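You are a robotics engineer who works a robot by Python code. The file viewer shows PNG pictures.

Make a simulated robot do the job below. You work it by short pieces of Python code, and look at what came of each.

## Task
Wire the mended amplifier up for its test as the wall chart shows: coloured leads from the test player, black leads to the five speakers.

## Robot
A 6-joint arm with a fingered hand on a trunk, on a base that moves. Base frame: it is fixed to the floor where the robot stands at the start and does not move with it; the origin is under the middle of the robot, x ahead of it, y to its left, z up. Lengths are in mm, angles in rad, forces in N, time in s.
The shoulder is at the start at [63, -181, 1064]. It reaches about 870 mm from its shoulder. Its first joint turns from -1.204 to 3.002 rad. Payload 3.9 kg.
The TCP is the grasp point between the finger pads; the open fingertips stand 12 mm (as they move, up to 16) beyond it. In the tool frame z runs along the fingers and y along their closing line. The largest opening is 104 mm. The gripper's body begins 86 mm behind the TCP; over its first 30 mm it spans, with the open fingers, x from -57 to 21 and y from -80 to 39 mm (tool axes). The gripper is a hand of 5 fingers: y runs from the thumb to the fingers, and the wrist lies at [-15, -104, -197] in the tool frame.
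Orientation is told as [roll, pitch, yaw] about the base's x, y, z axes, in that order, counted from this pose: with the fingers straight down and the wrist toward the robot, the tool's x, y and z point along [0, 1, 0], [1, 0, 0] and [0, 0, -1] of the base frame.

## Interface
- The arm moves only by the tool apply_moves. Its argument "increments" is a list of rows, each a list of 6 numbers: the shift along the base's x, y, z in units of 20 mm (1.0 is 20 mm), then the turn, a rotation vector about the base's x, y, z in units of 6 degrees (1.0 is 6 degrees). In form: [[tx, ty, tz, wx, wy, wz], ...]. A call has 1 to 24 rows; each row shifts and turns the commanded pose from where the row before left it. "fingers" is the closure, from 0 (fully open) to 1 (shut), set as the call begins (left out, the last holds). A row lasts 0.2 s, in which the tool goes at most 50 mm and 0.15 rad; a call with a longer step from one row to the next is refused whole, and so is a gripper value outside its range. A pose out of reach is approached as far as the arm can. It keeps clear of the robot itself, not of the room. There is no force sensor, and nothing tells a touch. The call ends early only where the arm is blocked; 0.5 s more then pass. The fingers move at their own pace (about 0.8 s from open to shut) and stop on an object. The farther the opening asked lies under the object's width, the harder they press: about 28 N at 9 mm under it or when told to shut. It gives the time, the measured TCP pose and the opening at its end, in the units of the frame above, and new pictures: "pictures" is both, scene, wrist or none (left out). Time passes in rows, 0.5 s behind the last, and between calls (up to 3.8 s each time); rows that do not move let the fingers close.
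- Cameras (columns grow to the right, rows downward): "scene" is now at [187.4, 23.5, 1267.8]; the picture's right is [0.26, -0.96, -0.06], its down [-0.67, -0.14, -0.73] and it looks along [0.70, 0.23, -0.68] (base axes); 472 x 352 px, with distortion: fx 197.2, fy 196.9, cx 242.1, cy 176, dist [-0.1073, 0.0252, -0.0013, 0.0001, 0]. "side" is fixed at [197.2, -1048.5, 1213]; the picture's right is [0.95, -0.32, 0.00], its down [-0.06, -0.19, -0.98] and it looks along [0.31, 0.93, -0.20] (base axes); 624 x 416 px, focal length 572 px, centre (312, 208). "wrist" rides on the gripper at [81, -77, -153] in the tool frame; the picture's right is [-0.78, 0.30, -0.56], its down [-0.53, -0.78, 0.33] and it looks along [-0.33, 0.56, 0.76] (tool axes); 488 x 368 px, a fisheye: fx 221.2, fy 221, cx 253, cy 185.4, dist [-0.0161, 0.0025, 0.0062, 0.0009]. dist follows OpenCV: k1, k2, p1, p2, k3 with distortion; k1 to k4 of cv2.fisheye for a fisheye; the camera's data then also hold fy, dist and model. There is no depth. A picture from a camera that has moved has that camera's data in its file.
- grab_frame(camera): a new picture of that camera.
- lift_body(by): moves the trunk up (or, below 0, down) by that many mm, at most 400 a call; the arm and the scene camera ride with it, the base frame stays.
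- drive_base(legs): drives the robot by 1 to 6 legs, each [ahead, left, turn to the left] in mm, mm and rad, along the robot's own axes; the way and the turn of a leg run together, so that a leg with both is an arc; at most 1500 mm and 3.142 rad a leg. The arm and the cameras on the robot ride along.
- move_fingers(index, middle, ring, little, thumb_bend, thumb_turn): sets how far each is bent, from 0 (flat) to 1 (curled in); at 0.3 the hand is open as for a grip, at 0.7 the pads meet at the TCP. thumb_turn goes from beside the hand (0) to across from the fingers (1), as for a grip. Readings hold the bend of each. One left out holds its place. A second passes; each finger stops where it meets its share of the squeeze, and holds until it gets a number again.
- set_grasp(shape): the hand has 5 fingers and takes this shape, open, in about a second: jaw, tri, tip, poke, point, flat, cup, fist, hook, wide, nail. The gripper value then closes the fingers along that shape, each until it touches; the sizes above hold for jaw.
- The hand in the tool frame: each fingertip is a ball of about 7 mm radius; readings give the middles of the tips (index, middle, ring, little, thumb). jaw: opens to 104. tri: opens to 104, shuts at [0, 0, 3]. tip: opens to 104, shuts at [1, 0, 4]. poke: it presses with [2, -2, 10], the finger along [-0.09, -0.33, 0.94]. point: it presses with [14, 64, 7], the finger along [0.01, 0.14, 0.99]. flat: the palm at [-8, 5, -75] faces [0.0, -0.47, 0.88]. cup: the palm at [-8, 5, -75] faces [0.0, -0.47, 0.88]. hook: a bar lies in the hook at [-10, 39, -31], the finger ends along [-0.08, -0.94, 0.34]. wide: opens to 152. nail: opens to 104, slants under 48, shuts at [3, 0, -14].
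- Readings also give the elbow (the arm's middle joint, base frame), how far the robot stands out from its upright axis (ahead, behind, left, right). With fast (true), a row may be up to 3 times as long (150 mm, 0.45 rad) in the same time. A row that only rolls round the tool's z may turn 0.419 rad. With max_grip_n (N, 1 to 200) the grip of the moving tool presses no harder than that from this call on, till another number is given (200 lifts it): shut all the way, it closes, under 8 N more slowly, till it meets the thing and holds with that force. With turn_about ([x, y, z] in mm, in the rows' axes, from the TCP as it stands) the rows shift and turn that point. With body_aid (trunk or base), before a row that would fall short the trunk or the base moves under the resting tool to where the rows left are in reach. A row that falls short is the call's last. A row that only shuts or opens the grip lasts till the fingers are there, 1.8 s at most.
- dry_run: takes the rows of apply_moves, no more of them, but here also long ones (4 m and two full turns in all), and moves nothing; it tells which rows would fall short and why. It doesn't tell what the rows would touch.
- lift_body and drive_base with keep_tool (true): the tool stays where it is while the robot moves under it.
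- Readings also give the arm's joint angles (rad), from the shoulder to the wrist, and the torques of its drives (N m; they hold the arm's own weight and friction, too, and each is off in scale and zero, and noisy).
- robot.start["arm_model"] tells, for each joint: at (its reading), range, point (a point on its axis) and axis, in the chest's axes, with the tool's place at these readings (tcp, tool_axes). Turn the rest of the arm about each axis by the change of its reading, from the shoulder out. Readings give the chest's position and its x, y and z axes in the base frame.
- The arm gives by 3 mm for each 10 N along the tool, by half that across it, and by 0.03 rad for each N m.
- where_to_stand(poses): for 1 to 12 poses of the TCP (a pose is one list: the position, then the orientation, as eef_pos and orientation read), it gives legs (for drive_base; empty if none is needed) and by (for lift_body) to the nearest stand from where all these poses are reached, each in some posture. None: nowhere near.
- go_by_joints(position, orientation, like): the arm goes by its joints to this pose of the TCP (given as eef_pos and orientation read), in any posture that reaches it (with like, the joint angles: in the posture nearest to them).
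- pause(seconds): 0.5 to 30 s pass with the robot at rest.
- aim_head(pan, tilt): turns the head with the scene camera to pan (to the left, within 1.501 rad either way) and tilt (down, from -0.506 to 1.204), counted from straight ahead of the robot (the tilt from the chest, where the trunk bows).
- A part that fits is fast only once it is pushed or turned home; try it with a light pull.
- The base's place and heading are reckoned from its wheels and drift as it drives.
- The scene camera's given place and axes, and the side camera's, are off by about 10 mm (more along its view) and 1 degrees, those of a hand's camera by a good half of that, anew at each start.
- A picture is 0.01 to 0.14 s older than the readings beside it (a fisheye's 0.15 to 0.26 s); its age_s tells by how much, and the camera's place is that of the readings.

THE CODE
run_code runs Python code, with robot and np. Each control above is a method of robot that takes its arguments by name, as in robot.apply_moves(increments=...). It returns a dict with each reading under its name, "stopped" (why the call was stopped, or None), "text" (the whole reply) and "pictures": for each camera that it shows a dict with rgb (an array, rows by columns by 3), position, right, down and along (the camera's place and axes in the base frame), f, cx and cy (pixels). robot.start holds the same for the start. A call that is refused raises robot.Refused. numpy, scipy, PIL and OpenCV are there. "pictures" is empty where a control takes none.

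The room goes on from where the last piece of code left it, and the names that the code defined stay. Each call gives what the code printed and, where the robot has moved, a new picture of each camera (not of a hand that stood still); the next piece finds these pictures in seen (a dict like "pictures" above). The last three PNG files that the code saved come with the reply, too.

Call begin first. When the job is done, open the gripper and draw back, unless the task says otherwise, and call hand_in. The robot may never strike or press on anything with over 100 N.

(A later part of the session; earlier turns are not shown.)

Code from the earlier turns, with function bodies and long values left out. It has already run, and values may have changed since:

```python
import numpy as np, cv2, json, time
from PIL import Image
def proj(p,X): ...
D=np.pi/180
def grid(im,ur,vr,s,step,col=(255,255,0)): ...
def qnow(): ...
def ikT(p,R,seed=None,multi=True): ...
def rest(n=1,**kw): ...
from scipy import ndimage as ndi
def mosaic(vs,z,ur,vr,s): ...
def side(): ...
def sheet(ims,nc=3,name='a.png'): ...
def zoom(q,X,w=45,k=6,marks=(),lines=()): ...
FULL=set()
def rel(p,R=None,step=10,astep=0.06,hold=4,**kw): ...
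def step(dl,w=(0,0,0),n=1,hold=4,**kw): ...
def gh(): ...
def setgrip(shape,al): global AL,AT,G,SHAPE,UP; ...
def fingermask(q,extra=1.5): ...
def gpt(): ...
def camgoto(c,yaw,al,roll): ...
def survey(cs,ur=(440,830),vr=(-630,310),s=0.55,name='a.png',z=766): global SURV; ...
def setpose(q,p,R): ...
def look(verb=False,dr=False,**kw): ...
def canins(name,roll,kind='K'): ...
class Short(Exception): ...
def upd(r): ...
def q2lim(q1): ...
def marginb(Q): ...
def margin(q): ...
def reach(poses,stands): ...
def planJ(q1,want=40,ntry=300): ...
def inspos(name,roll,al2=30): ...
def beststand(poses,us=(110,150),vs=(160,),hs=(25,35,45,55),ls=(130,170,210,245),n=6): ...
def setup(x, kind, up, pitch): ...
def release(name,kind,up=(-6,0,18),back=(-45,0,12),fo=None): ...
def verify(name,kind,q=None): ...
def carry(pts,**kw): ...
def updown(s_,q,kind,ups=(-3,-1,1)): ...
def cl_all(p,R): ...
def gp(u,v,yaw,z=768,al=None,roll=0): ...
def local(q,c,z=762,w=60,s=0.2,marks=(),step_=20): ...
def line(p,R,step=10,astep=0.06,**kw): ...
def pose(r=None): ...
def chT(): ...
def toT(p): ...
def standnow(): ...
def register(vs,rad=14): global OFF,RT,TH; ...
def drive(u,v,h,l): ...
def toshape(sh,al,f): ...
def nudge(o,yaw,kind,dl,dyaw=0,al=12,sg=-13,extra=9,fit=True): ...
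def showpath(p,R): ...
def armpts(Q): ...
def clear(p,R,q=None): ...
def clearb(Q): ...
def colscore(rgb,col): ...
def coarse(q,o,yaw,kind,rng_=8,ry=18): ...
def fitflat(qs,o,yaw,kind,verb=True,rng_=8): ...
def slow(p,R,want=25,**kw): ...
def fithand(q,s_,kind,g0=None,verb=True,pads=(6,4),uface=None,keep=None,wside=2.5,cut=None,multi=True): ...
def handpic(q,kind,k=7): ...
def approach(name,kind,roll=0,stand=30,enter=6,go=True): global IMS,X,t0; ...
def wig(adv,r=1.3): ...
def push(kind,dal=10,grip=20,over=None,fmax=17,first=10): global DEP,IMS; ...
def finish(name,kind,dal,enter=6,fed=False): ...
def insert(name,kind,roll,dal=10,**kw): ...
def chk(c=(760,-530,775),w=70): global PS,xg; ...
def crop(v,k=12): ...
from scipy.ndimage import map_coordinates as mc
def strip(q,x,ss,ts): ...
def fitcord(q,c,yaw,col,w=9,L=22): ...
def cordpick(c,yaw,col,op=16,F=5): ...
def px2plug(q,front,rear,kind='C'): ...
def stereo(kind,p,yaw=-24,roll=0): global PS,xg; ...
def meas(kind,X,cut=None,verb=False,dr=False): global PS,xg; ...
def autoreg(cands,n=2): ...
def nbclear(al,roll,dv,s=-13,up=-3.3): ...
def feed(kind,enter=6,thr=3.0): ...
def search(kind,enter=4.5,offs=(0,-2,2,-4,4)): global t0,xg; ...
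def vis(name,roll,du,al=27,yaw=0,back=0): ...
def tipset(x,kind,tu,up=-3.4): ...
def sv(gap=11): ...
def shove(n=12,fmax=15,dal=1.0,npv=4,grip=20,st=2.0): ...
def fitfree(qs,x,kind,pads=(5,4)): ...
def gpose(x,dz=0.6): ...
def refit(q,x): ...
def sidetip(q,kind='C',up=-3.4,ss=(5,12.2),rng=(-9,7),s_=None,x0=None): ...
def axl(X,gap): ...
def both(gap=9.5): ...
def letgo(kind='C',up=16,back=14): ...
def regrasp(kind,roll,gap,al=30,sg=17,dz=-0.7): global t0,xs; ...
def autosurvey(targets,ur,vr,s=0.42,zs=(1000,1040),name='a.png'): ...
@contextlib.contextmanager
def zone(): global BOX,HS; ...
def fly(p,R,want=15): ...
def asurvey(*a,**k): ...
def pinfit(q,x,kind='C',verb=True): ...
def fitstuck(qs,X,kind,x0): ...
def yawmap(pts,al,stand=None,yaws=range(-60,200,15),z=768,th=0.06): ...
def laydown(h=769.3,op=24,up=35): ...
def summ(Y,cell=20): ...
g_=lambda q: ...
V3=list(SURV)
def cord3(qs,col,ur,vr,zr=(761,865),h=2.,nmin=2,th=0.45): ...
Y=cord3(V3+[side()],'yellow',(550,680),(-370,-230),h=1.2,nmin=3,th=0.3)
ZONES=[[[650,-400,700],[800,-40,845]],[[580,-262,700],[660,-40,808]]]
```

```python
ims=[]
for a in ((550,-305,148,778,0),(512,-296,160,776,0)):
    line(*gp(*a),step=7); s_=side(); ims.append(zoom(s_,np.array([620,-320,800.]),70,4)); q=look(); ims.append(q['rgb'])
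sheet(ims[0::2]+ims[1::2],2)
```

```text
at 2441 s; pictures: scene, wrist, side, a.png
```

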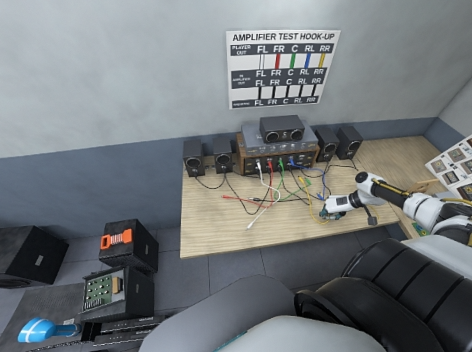

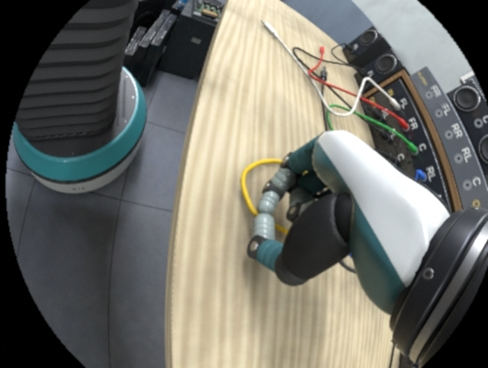

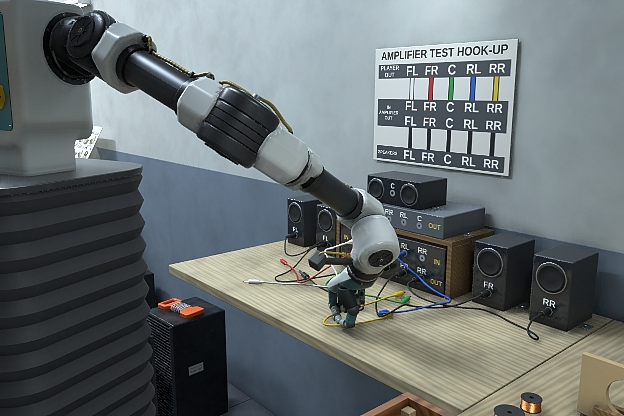

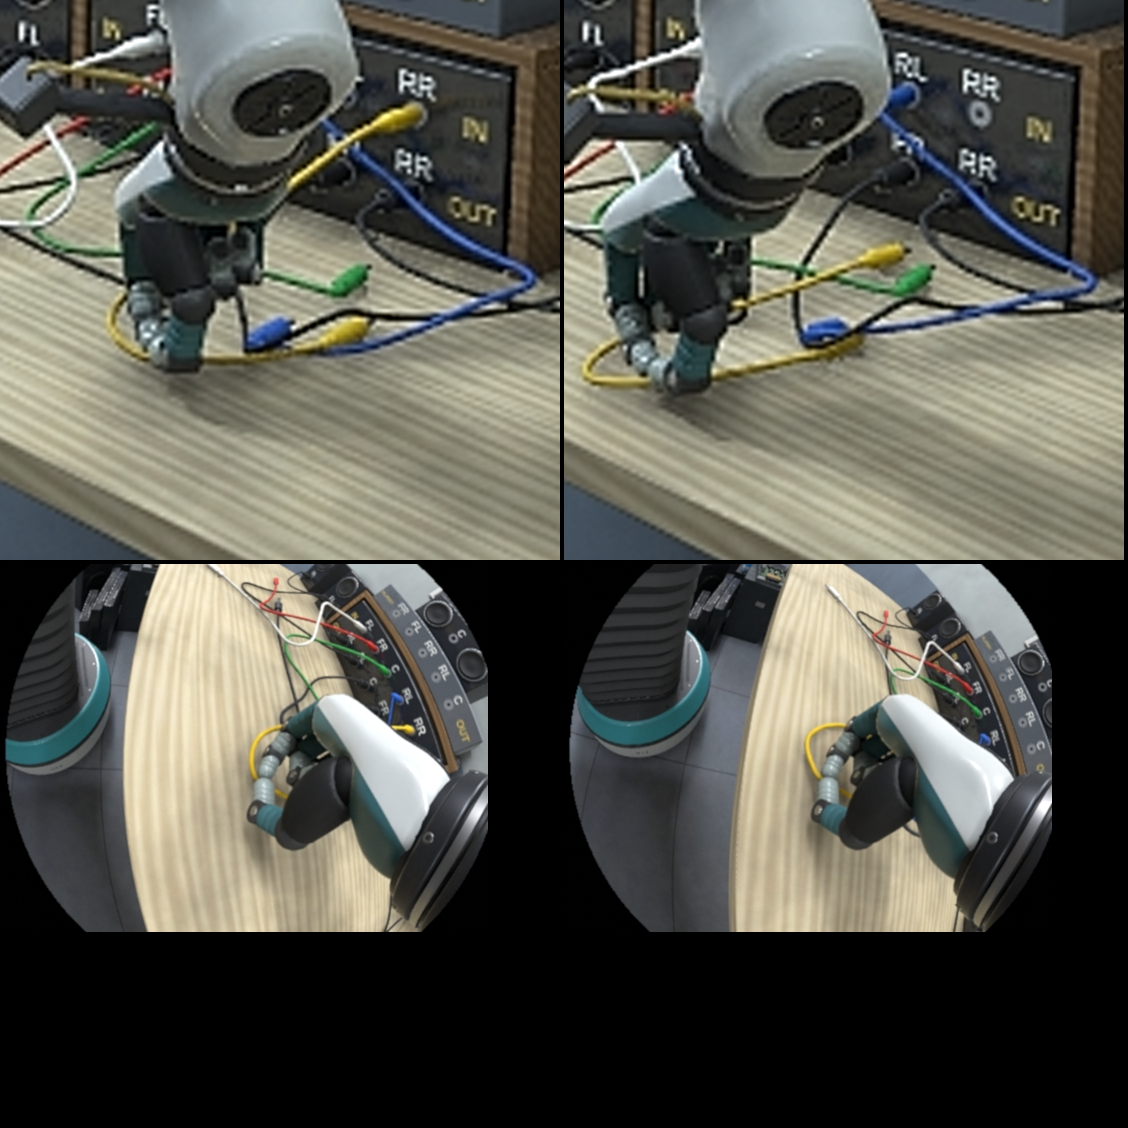

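```python
FULL.discard('inRR')
line(*gp(478,-290,165,774,0),step=7)
step([0,0,-4]); rest(4,fingers=0.8,max_grip_n=200); upd(robot.move_fingers(middle=1,ring=1,little=1)); step([0,0,30],n=3)
ZONES=[[[650,-400,700],[800,-40,845]],[[580,-200,700],[660,-40,820]]]
with zone(): survey([([640,-200,1030],50,-5,10),([640,-330,1010],50,-5,10)],ur=(440,830),vr=(-480,-100),s=0.3)
```

```text
at 2459 s; pictures: scene, wrist, side, a.png
```

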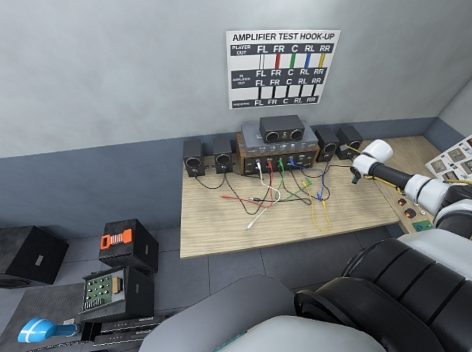

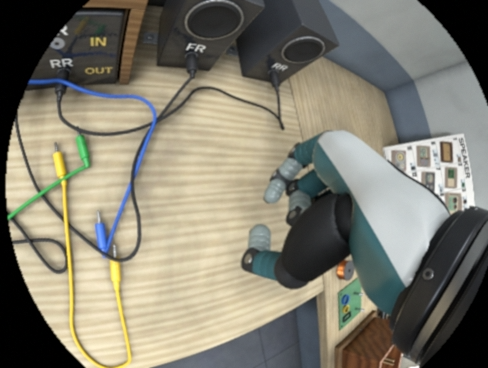

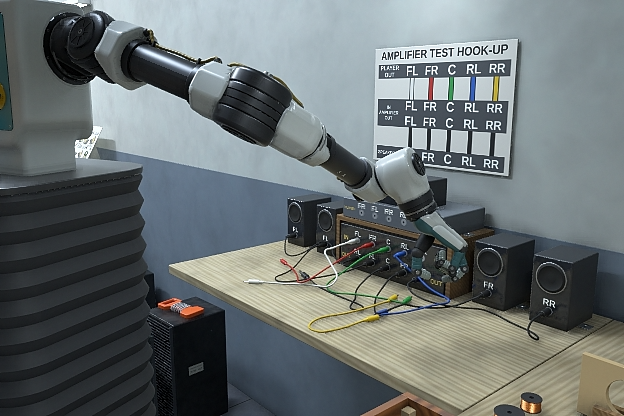

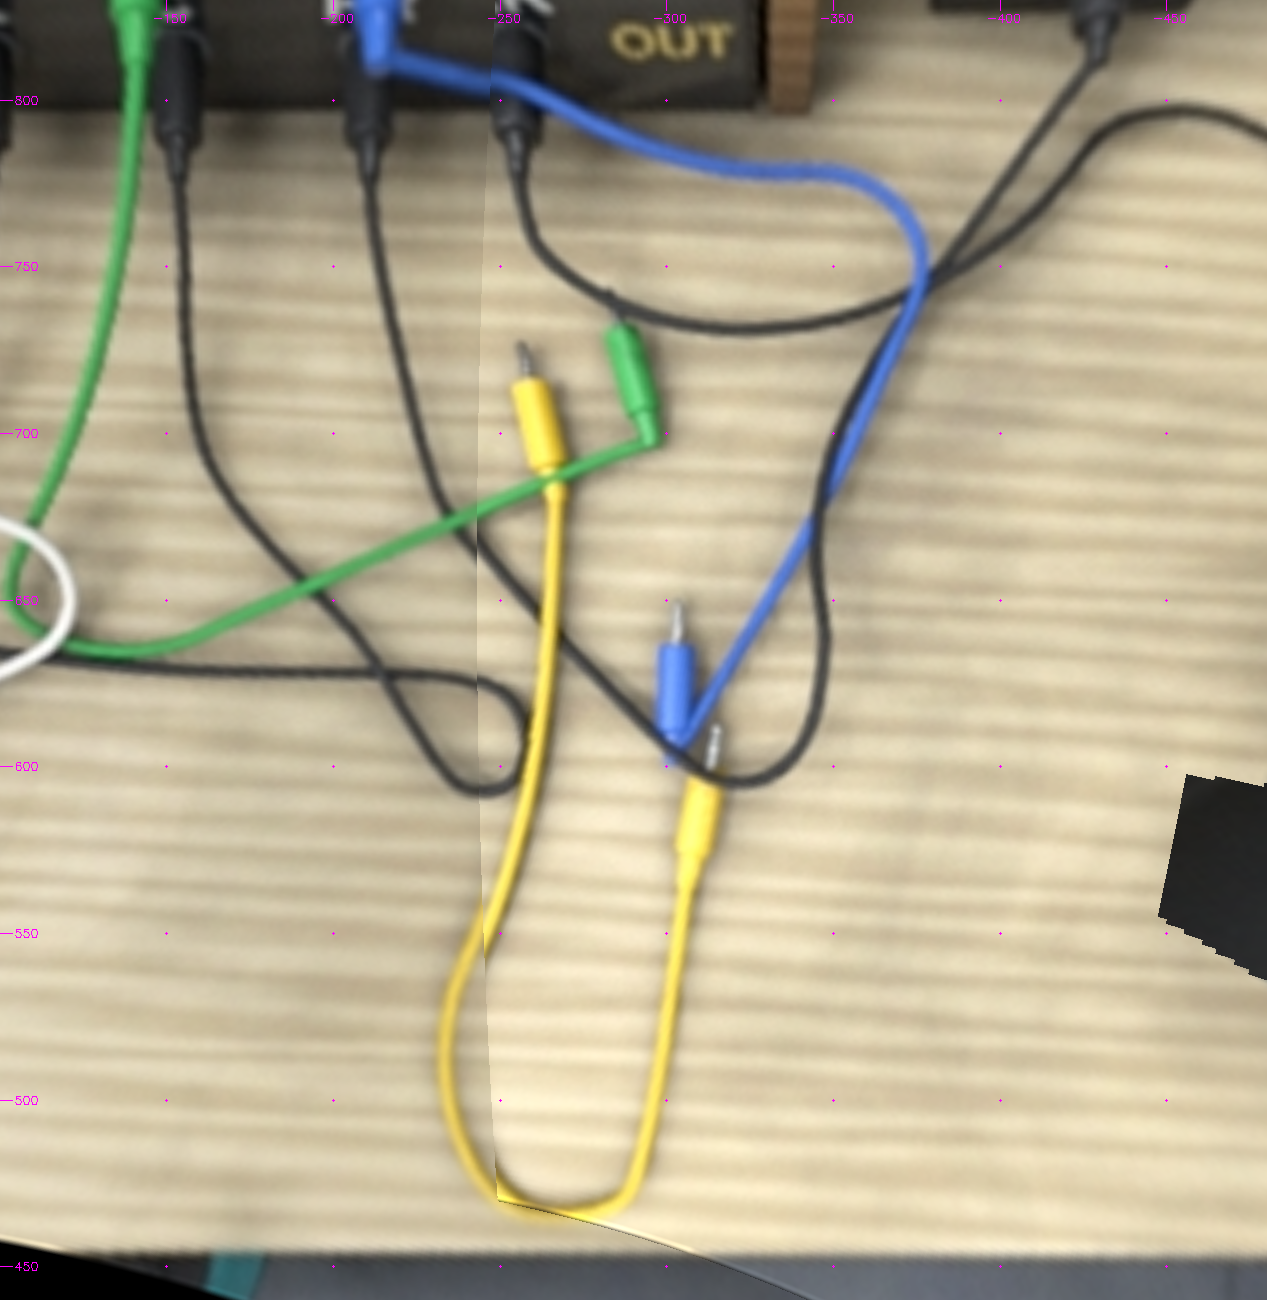

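```python
setgrip('nail',0); COL='yellow'
for a in ((563,-250,-20,810,0),(563,-250,-20,769,0),(520,-235,-10,776,0),(480,-225,0,776,0),(480,-225,0,810,0)):
    qq=ikT(*gp(*a)); print(a,qq,None if qq is None else round(margin(qq),2))
fly(*gp(563,-250,-20,812,0),want=10)
cordpick((563,-250),-20*D,'yellow',op=16)
```

```text
(563, -250, -20, 810, 0) [ 0.04  0.51  1.48 -0.02 -1.9   2.15] 0.11
(563, -250, -20, 769, 0) [ 0.06  0.46  1.33 -0.08 -1.78  2.15] 0.23
(520, -235, -10, 776, 0) [-0.15  0.45  1.6  -0.11 -1.77  2.09] 0.23
(480, -225, 0, 776, 0) [-0.33  0.44  1.77 -0.16 -1.7   2.01] 0.31
(480, -225, 0, 810, 0) [-0.36  0.51  1.9  -0.1  -1.8   2.03] 0.21
cord 29 [0.04 0.02] 0.12
cord 22 [ 0.01 -0.28] 0.09
770.1
  down 770.3 [-0.16  0.96  0.34]
  down 768.4 [-0.12  0.97  0.09]
  down 768.3 [ 0.33  0.93 -1.03]
  down 767.9 [ 0.18  0.83 -4.75]
shut 0.0
lifted 0.0
at 2477 s; pictures: scene, wrist, side, a.png
```

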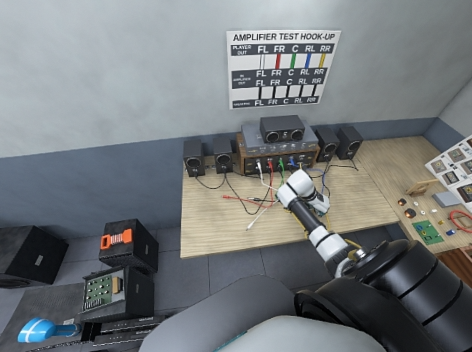

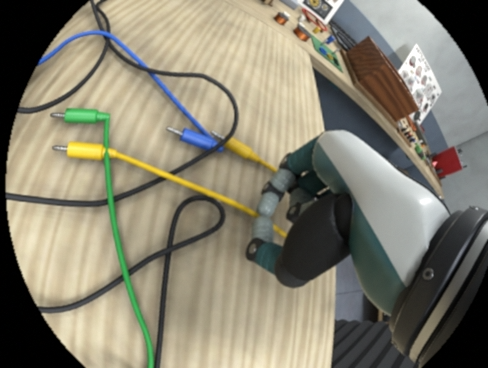

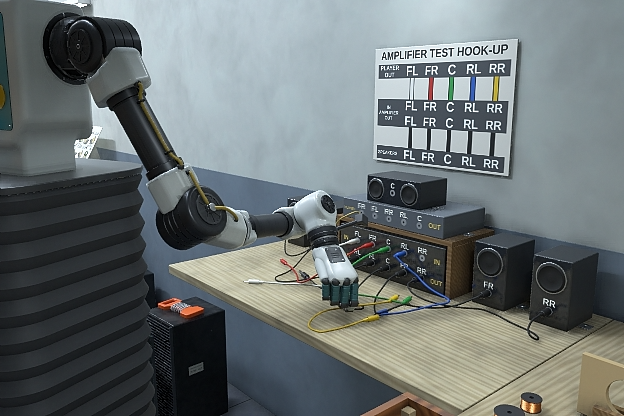

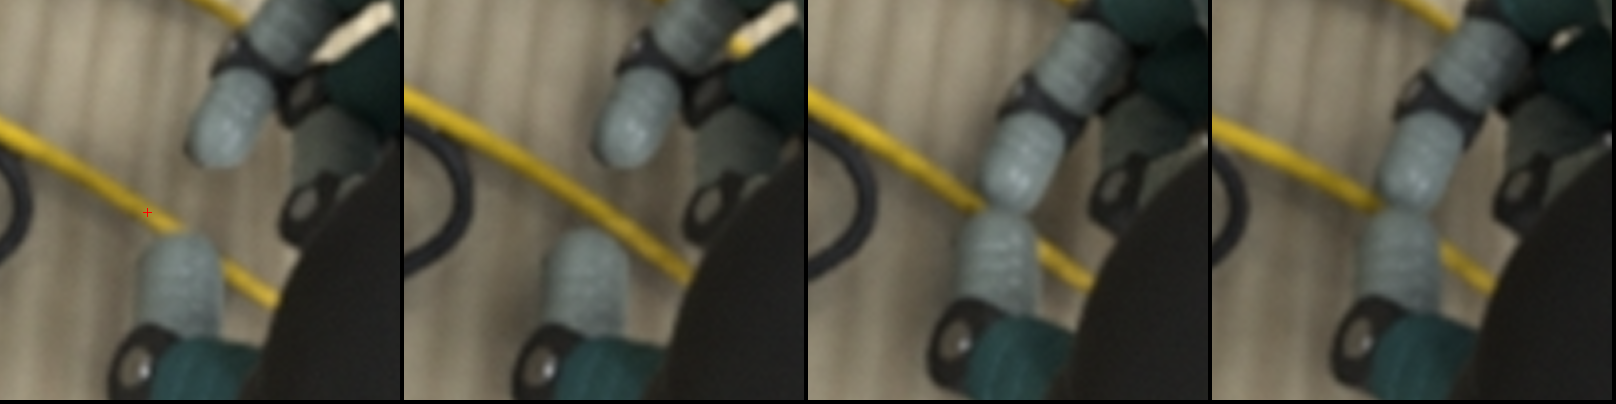

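```python
path=[(510,-240,-10,790,0),(510,-260,0,850,10),(530,-300,0,915,20),(560,-370,0,915,20),(585,-415,0,905,20),(540,-420,0,850,10),(490,-415,0,785,5),(485,-415,0,772,0)]
for a in path:
    qq=ikT(*gp(*a)); print(a,qq,None if qq is None else round(margin(qq),2))
```

```text
(510, -240, -10, 790, 0) [-0.2   0.49  1.68 -0.06 -1.81  2.11] 0.2
(510, -260, 0, 850, 10) [-0.49  0.78  1.99  0.07 -1.68  2.3 ] 0.33
(530, -300, 0, 915, 20) None None
(560, -370, 0, 915, 20) None None
(585, -415, 0, 905, 20) None None
(540, -420, 0, 850, 10) None None
(490, -415, 0, 785, 5) [-0.68  1.02  1.57  0.32 -1.16  2.32] 0.48
(485, -415, 0, 772, 0) [-0.57  0.94  1.5   0.32 -1.24  2.16] 0.59
at 2477 s; pictures: none, as the robot has not moved
```

```python
for u,v,z in ((530,-300,900),(560,-370,900),(585,-415,895),(540,-420,850),(510,-420,815)):
    C_=[(y,al,r) for y in (-30,-15,0,20) for al in (0,20,40,55) for r in (0,-20)]
    mg=reach([gp(u,v,y,z,al,r) for y,al,r in C_],[standnow()])[0][0]; print((u,v,z),[(c,round(m,2)) for c,m in zip(C_,mg) if m>0.08])
```

```text
(530, -300, 900) [((-30, 40, 0), np.float64(0.12)), ((-30, 40, -20), np.float64(0.18)), ((-30, 55, -20), np.float64(0.21)), ((-15, 0, 0), np.float64(0.1)), ((-15, 20, 0), np.float64(0.09)), ((-15, 20, -20), np.float64(0.13)), ((-15, 40, -20), np.float64(0.39)), ((-15, 55, -20), np.float64(0.15)), ((0, 20, -20), np.float64(0.33)), ((0, 40, -20), np.float64(0.33)), ((20, 0, -20), np.float64(0.34)), ((20, 20, -20), np.float64(0.28))]
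(560, -370, 900) [((-30, 0, 0), np.float64(0.14)), ((-30, 20, 0), np.float64(0.18)), ((-30, 20, -20), np.float64(0.09)), ((-30, 40, -20), np.float64(0.29)), ((-30, 55, -20), np.float64(0.13)), ((-15, 0, 0), np.float64(0.29)), ((-15, 20, -20), np.float64(0.26)), ((-15, 40, -20), np.float64(0.31)), ((0, 0, -20), np.float64(0.22)), ((0, 20, -20), np.float64(0.48)), ((0, 40, -20), np.float64(0.13)), ((20, 0, -20), np.float64(0.51))]
(585, -415, 895) [((-30, 0, 0), np.float64(0.18)), ((-30, 0, -20), np.float64(0.13)), ((-30, 20, 0), np.float64(0.36)), ((-30, 20, -20), np.float64(0.24)), ((-30, 40, -20), np.float64(0.36)), ((-30, 55, -20), np.float64(0.09)), ((-15, 0, 0), np.float64(0.33)), ((-15, 0, -20), np.float64(0.22)), ((-15, 20, -20), np.float64(0.4)), ((-15, 40, -20), np.float64(0.29)), ((0, 0, 0), np.float64(0.6)), ((0, 0, -20), np.float64(0.37)), ((0, 20, -20), np.float64(0.58)), ((0, 40, -20), np.float64(0.1)), ((20, 0, -20), np.float64(0.59))]
(540, -420, 850) [((-30, 0, 0), np.float64(0.29)), ((-30, 0, -20), np.float64(0.16)), ((-30, 20, 0), np.float64(0.24)), ((-30, 20, -20), np.float64(0.3)), ((-30, 40, -20), np.float64(0.24)), ((-15, 0, 0), np.float64(0.47)), ((-15, 0, -20), np.float64(0.27)), ((-15, 20, 0), np.float64(0.14)), ((-15, 20, -20), np.float64(0.48)), ((-15, 40, -20), np.float64(0.18)), ((0, 0, 0), np.float64(0.5)), ((0, 0, -20), np.float64(0.44)), ((0, 20, -20), np.float64(0.5)), ((20, 0, -20), np.float64(0.51)), ((20, 20, -20), np.float64(0.23))]
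(510, -420, 815) [((-30, 0, 0), np.float64(0.37)), ((-30, 0, -20), np.float64(0.21)), ((-30, 20, 0), np.float64(0.23)), ((-30, 20, -20), np.float64(0.36)), ((-30, 40, -20), np.float64(0.17)), ((-15, 0, 0), np.float64(0.54)), ((-15, 0, -20), np.float64(0.33)), ((-15, 20, 0), np.float64(0.23)), ((-15, 20, -20), np.float64(0.51)), ((-15, 40, -20), np.float64(0.12)), ((0, 0, 0), np.float64(0.51)), ((0, 0, -20), np.float64(0.51)), ((0, 20, 0), np.float64(0.13)), ((0, 20, -20), np.float64(0.47)), ((20, 0, -20), np.float64(0.51)), ((20, 20, -20), np.float64(0.29))]
at 2477 s; pictures: none, as the robot has not moved
```

```python
ims=[]
for a in ((505,-240,-10,785,0,0),(505,-260,0,850,15,-15),(520,-300,0,925,15,-25),(560,-370,0,930,12,-25),(590,-420,0,920,10,-22)):
    line(*gp(*a)); ims.append(zoom(side(),np.array([580,-320,830.]),90,3))
sheet(ims,3)
```

```text
at 2490 s; pictures: scene, wrist, side, a.png
```

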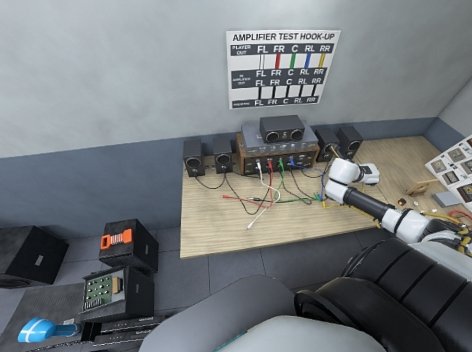

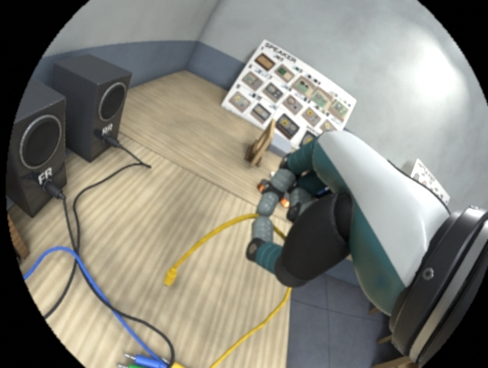

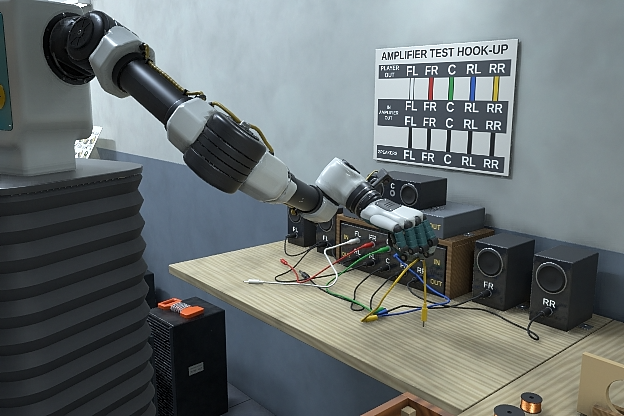

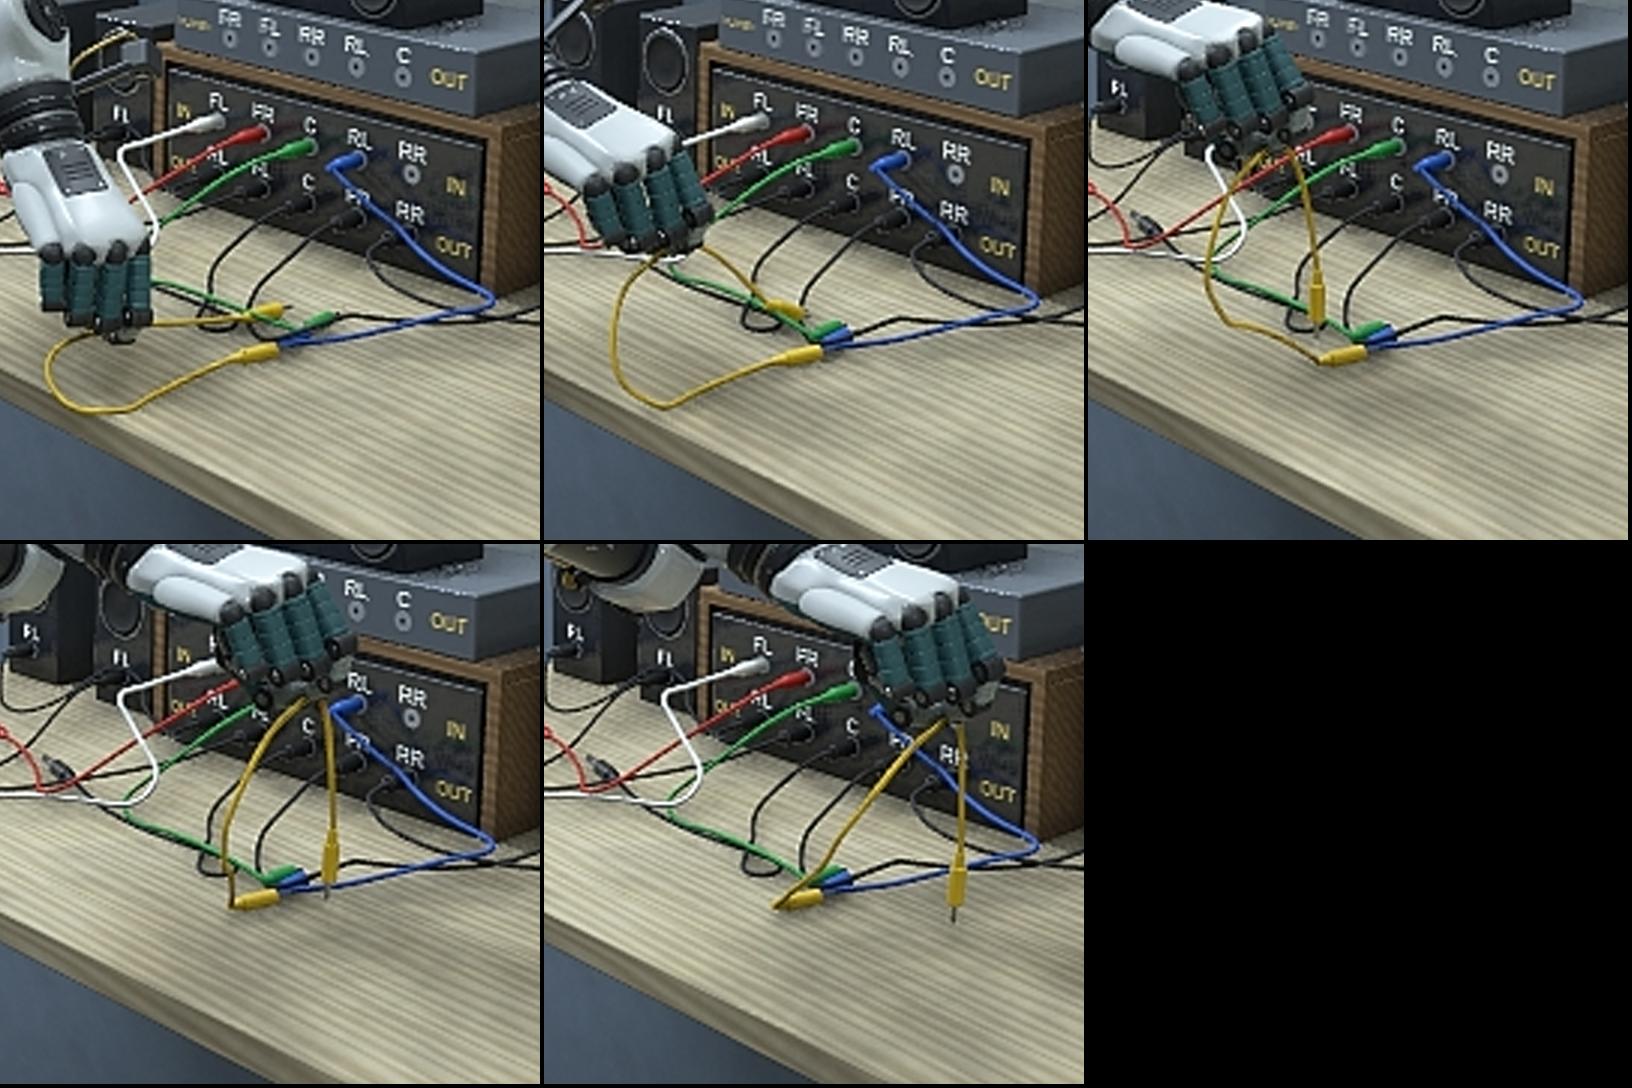

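```python
for a in ((588,-420,0,900,8,-20),(555,-428,0,862,5,-15),(510,-438,0,805,0,-5),(492,-440,0,774,0,0)):
    line(*gp(*a))
laydown(h=770,op=20,up=30)
line(*gp(520,-400,0,840,0,-10))
with zone(): survey([([640,-330,1010],50,-5,10),([640,-200,1030],50,-5,10)],ur=(440,830),vr=(-520,-100),s=0.3)
```

```text
Traceback (most recent call last):
  File "code57", line 6, in camgoto
    r=goto(p,R)
  File "code50", line 19, in goto
    r=runpath(pa,**kw); EST['p'],EST['R']=p,R; return r
  File "code10", line 50, in runpath
    r=upd(robot.apply_moves(increments=rows[i:i+24],**kw))
  File "code61", line 8, in upd
    if bad or r.get('stopped'): raise Short(str(r.get('stopped'))+' '+' '.join(str(r[k]) for k in bad))
                                ^^^^^^^^^^^^^^^^^^^^^^^^^^^^^^^^^^^^^^^^^^^^^^^^^^^^^^^^^^^^^^^^^^^^^^^
Short: None row 5 (row 5: the arm can't take that pose from this posture; short by 5.0 mm and 0.035 rad)
at 2509 s; pictures: scene, wrist, side
```

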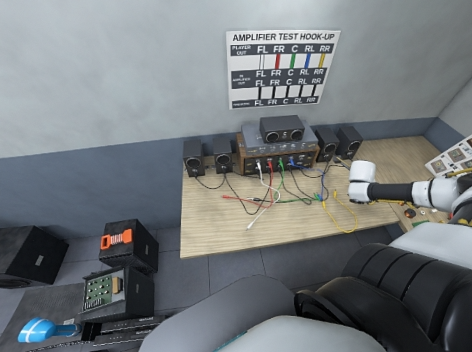

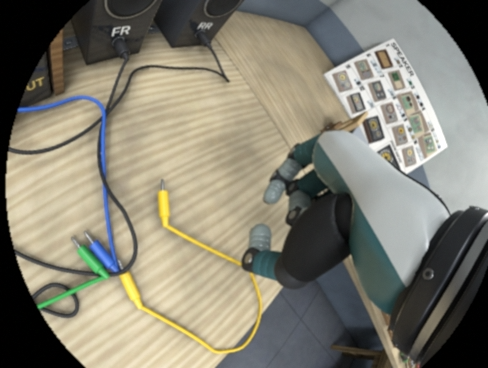

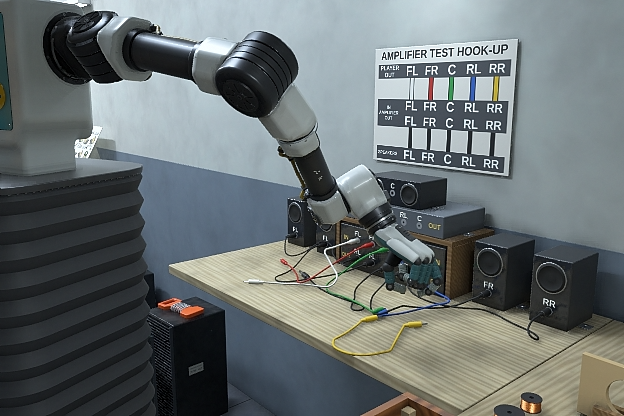

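```python
qv=look(); print(qnow(),gpt())
def mos(qs,ur,vr,s=0.3,name='a.png'): Image.fromarray(grid(mosaic(qs,766,ur,vr,s),ur,vr,s,50,(255,0,255))).save(name)
line(*gp(640,-400,30,866,-5,5))
with zone(): survey([([640,-330,1010],50,-5,10),([640,-200,1030],50,-5,10)],ur=(440,830),vr=(-520,-100),s=0.3)
V3=SURV+[qv]; mos(V3,(440,830),(-520,-100))
Y=cord3(V3,'blue',(590,790),(-420,-200),h=1.5,nmin=3); print(sorted(summ(Y,14),key=lambda t:t[0][0]))
Y=cord3(V3,'K',(650,770),(-410,-320),(761,800),h=1.5,nmin=3); print(sorted(summ(Y,14),key=lambda t:t[0][0]))
```

```text
[-0.84  1.45  1.61  0.57 -0.96  2.08] [ 575.6  -414.71  854.74]
Traceback (most recent call last):
  File "code307", line 3, in <module>
    line(*gp(640,-400,30,866,-5,5))
    ~~~~^^^^^^^^^^^^^^^^^^^^^^^^^^^
  File "code77", line 4, in line
    if not ck['ok'] or ck['clear'][0]<0 or ck['margin']<min(0.02,margin(qnow())-0.01): raise Short('line '+str(ck))
                                                                                       ^^^^^^^^^^^^^^^^^^^^^^^^^^^^
Short: line {'ok': False, 'at': 3, 'q': array([-1.15,  1.84,  1.49,  0.86, -0.64,  2.22])}
at 2509 s; pictures: none, as the robot has not moved
```

```python
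line(*gp(600,-370,20,865,0,-15))
with zone(): survey([([640,-200,1030],50,-5,10),([640,-330,1010],50,-5,10)],ur=(440,830),vr=(-520,-100),s=0.3)
V3=SURV+[qv]; mos(V3,(440,830),(-520,-100))
Y=cord3(V3,'blue',(590,790),(-420,-200),h=1.5,nmin=3); print(sorted(summ(Y,14),key=lambda t:t[0][0]))
Y=cord3(V3,'K',(650,770),(-410,-320),(761,800),h=1.5,nmin=3); print(sorted(summ(Y,14),key=lambda t:t[0][0]))
```

```text
Traceback (most recent call last):
  File "code308", line 1, in <module>
    line(*gp(600,-370,20,865,0,-15))
    ~~~~^^^^^^^^^^^^^^^^^^^^^^^^^^^^
  File "code77", line 4, in line
    if not ck['ok'] or ck['clear'][0]<0 or ck['margin']<min(0.02,margin(qnow())-0.01): raise Short('line '+str(ck))
                                                                                       ^^^^^^^^^^^^^^^^^^^^^^^^^^^^
Short: line {'ok': False, 'at': 1, 'q': array([-1.04,  1.62,  1.63,  0.55, -0.9 ,  2.36])}
at 2509 s; pictures: none, as the robot has not moved
```

```python
with zone(): survey([([640,-200,1030],50,-5,10),([640,-330,1010],50,-5,10)],ur=(440,830),vr=(-520,-100),s=0.3)
V3=SURV+[qv]; mos(V3,(440,830),(-520,-100)); print(len(V3),qnow())
Y=cord3(V3,'blue',(590,790),(-420,-200),h=1.5,nmin=3); print(sorted(summ(Y,14),key=lambda t:t[0][0]))
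Y=cord3(V3,'K',(650,770),(-410,-320),(761,800),h=1.5,nmin=3); print(sorted(summ(Y,14),key=lambda t:t[0][0]))
```

```text
3 [-0.44  1.31  1.37  0.88 -0.87  1.1 ]
[([605, -308, 764], 77), ([609, -305, 772], 106), ([613, -303, 764], 65), ([614, -304, 781], 54), ([617, -308, 773], 58), ([618, -311, 765], 87), ([619, -303, 787], 53), ([622, -301, 769], 106), ([624, -302, 778], 116), ([625, -318, 766], 36), ([625, -304, 794], 48), ([628, -303, 785], 43), ([629, -302, 802], 11), ([630, -303, 766], 110), ([634, -322, 764], 20), ([644, -327, 765], 48), ([656, -333, 766], 37), ([666, -338, 767], 46), ([692, -350, 767], 41), ([693, -348, 776], 48), ([703, -354, 769], 76), ([705, -353, 779], 23), ([713, -360, 768], 29), ([714, -358, 778], 39), ([722, -363, 772], 47), ([727, -364, 780], 30), ([731, -368, 771], 42), ([737, -370, 770], 39), ([740, -371, 779], 46), ([745, -375, 768], 34), ([749, -372, 776], 40), ([757, -373, 769], 19), ([761, -366, 777], 24), ([767, -317, 790], 10), ([767, -304, 794], 14), ([767, -368, 769], 22), ([771, -356, 775], 35), ([772, -322, 782], 27), ([772, -342, 779], 20), ([772, -333, 780], 20), ([774, -310, 781], 48), ([774, -364, 764], 33), ([775, -301, 784], 52), ([777, -326, 772], 41), ([779, -316, 772], 42), ([779, -354, 765], 47), ([779, -343, 768], 46), ([781, -307, 773], 55), ([781, -333, 765], 38), ([783, -322, 764], 49), ([784, -299, 772], 22), ([785, -309, 765], 34), ([788, -301, 765], 27)]
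[([653, -338, 788], 24), ([656, -341, 781], 79), ([667, -343, 774], 49), ([675, -342, 777], 49), ([684, -345, 768], 32), ([700, -348, 770], 29), ([710, -352, 768], 26), ([720, -357, 771], 17), ([726, -334, 780], 16), ([727, -354, 785], 9), ([728, -324, 775], 24), ([730, -347, 776], 35), ([730, -337, 771], 44), ([732, -357, 774], 54), ([732, -326, 765], 51), ([733, -338, 764], 24), ([735, -351, 765], 50), ([737, -362, 767], 83), ([742, -379, 774], 34), ([743, -379, 789], 72), ([745, -380, 780], 70), ([749, -384, 773], 70), ([750, -387, 782], 54), ([750, -384, 794], 54), ([752, -388, 767], 143), ([756, -391, 776], 54), ([757, -400, 773], 27), ([757, -392, 767], 107), ([758, -391, 795], 42), ([762, -398, 766], 89), ([763, -407, 768], 80), ([766, -394, 777], 40), ([766, -397, 796], 20)]
at 2515 s; pictures: scene, wrist, side, a.png
```

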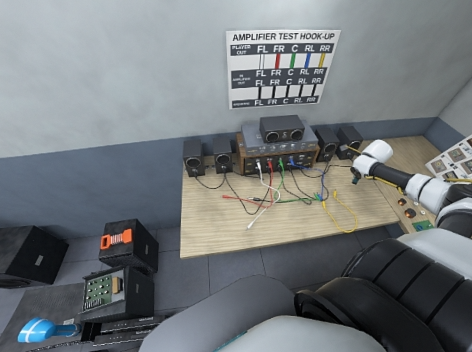

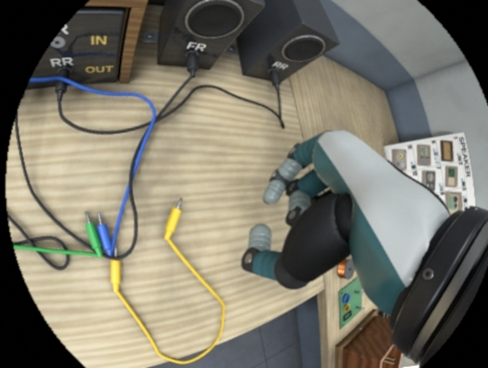

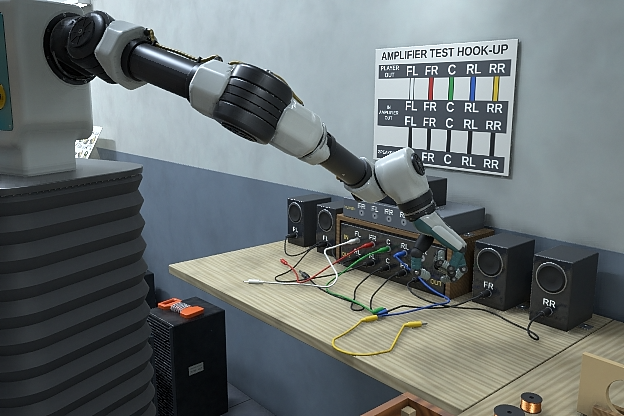

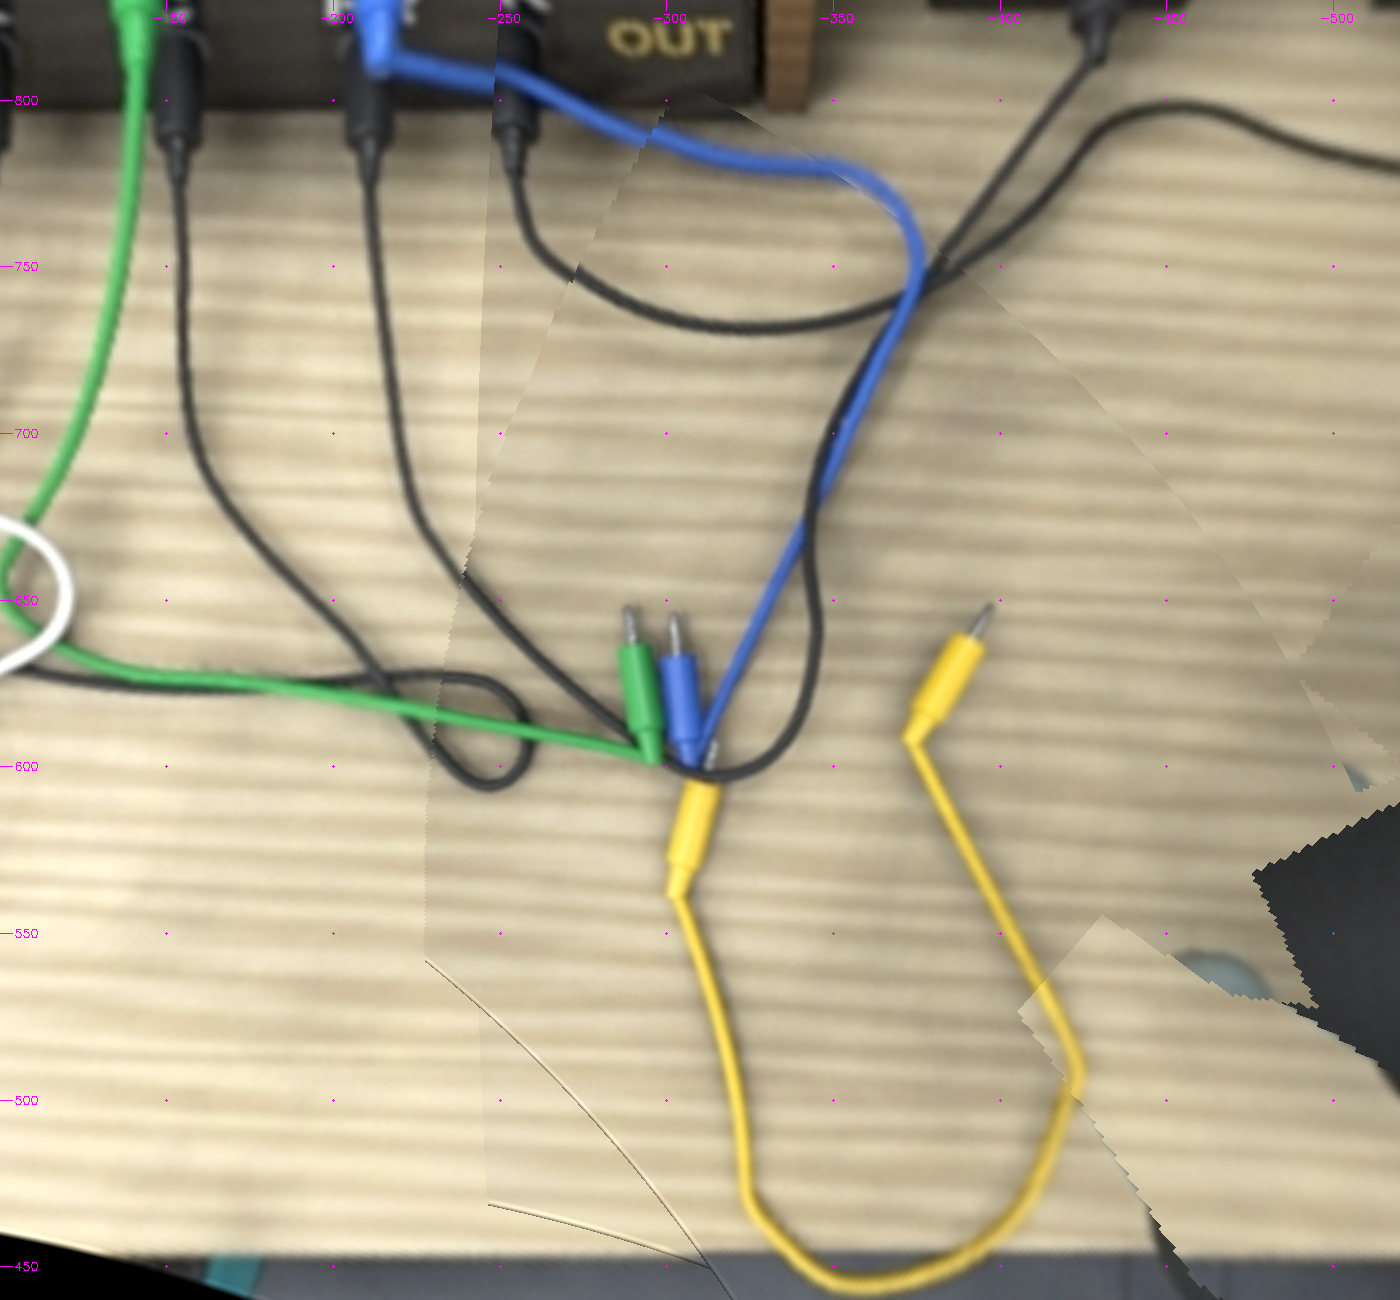

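```python
setgrip('nail',25); COL='blue'
for a in ((748,-374,0,840,25),(748,-374,0,776,25),(735,-370,-15,776,25),(735,-350,10,860,25),(715,-310,20,945,25,-15)):
    qq=ikT(*gp(*a)); print(a,qq,None if qq is None else round(margin(qq),2),clear(*gp(*a)))
line(*gp(700,-380,10,865,15,-5)); q1=look()
s_=side(); sheet([zoom(s_,np.array([745,-372,772.]),26,14,[[745,-374,762],[745,-374,772],[745,-374,782]]),zoom(q1,np.array([745,-372,772.]),45,8,[[745,-374,762],[745,-374,772],[745,-374,782]])],2)
Y=cord3(V3[:2]+[q1,s_],'blue',(690,780),(-390,-335),(761,800),h=1.,nmin=4,th=0.3); print(sorted(summ(Y,10),key=lambda t:t[0][0]))
```

```text
(748, -374, 0, 840, 25) [ 0.36  0.65  0.84 -0.13 -0.99  1.95] 0.81 (39.4, 16)
(748, -374, 0, 776, 25) [ 0.61  0.56  0.25 -0.4  -0.62  2.09] 0.21 (10.9, 16)
(735, -370, -15, 776, 25) None None (7.3, 0)
(735, -350, 10, 860, 25) [ 0.16  0.73  1.15  0.01 -1.03  1.87] 0.83 (55.7, 0)
(715, -310, 20, 945, 25, -15) [-0.08  0.84  1.58 -0.15 -1.18  1.93] 0.83 (81.4, 15)
[([693, -349, 772], 133), ([698, -352, 771], 75), ([702, -354, 772], 94), ([707, -354, 774], 77), ([710, -358, 770], 99), ([715, -358, 778], 78), ([718, -361, 774], 121), ([723, -362, 779], 63), ([725, -364, 773], 45), ([729, -366, 776], 104), ([735, -369, 774], 151), ([739, -369, 787], 16), ([740, -372, 773], 75), ([742, -371, 781], 77), ([745, -373, 776], 92), ([751, -369, 781], 37), ([752, -372, 776], 64), ([757, -370, 775], 67), ([758, -365, 783], 18), ([763, -367, 775], 97), ([764, -360, 783], 18), ([768, -365, 771], 30), ([768, -353, 783], 27), ([769, -359, 777], 102), ([769, -340, 787], 30), ([769, -347, 786], 9), ([771, -341, 781], 75), ([772, -350, 777], 95), ([773, -359, 770], 53), ([774, -339, 775], 63), ([775, -345, 773], 45), ([776, -356, 766], 20), ([776, -350, 769], 28)]
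at 2519 s; pictures: scene, wrist, side, a.png
```

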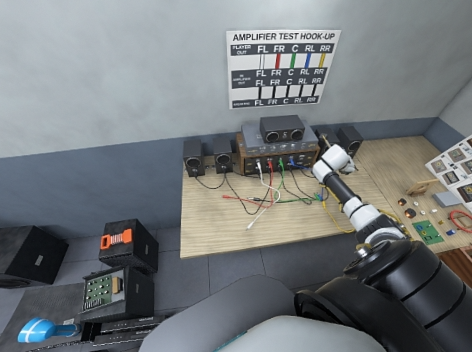

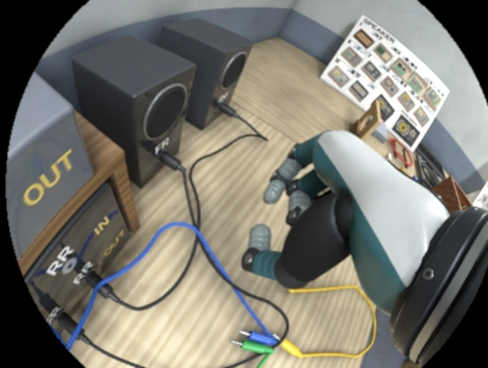

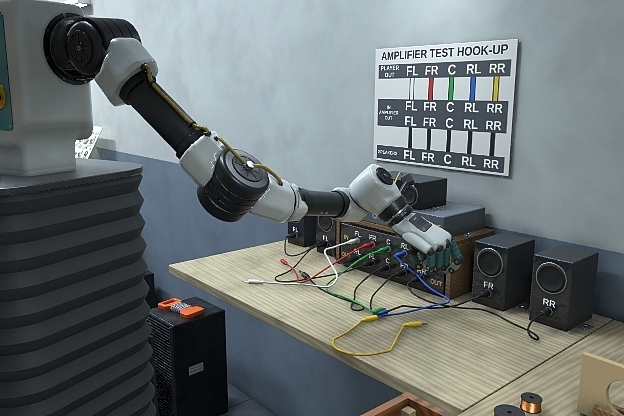

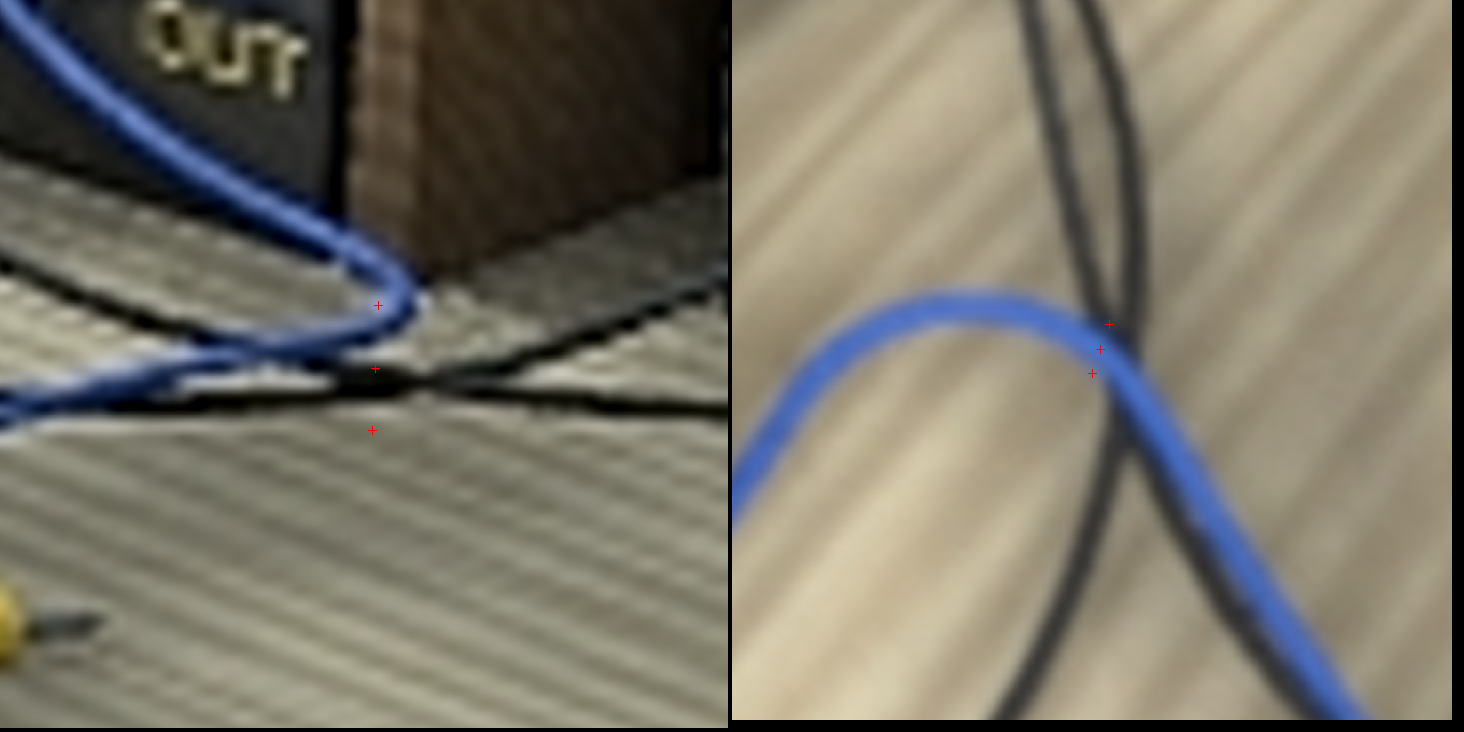

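```python
setgrip('nail',22); rest(3,fingers=1-16/104,max_grip_n=200); upd(robot.move_fingers(middle=1,ring=1,little=1))
C=np.array([746,-373,778.]); print(clear(*gp(746,-373,0,779,22)),ikT(*gp(746,-373,0,779,22)))
line(*gp(746,-373,0,800,22)); q1=look(); print(gpt())
p,R=gp(746,-373,0,779.5,22); rel(p,R,step=6); q2=look(); s2=side(); print(gpt())
sheet([zoom(q1,C,45,6,[C]),zoom(q2,C,45,6,[C,gpt()]),zoom(s2,C,22,12,[C,gpt()])],3)
```

```text
(9.3, 0) [ 0.67  0.56  0.18 -0.4  -0.63  2.04]
[ 746.6  -373.22  800.79]
[ 746.64 -373.46  776.81]
at 2528 s; pictures: scene, wrist, side, a.png
```

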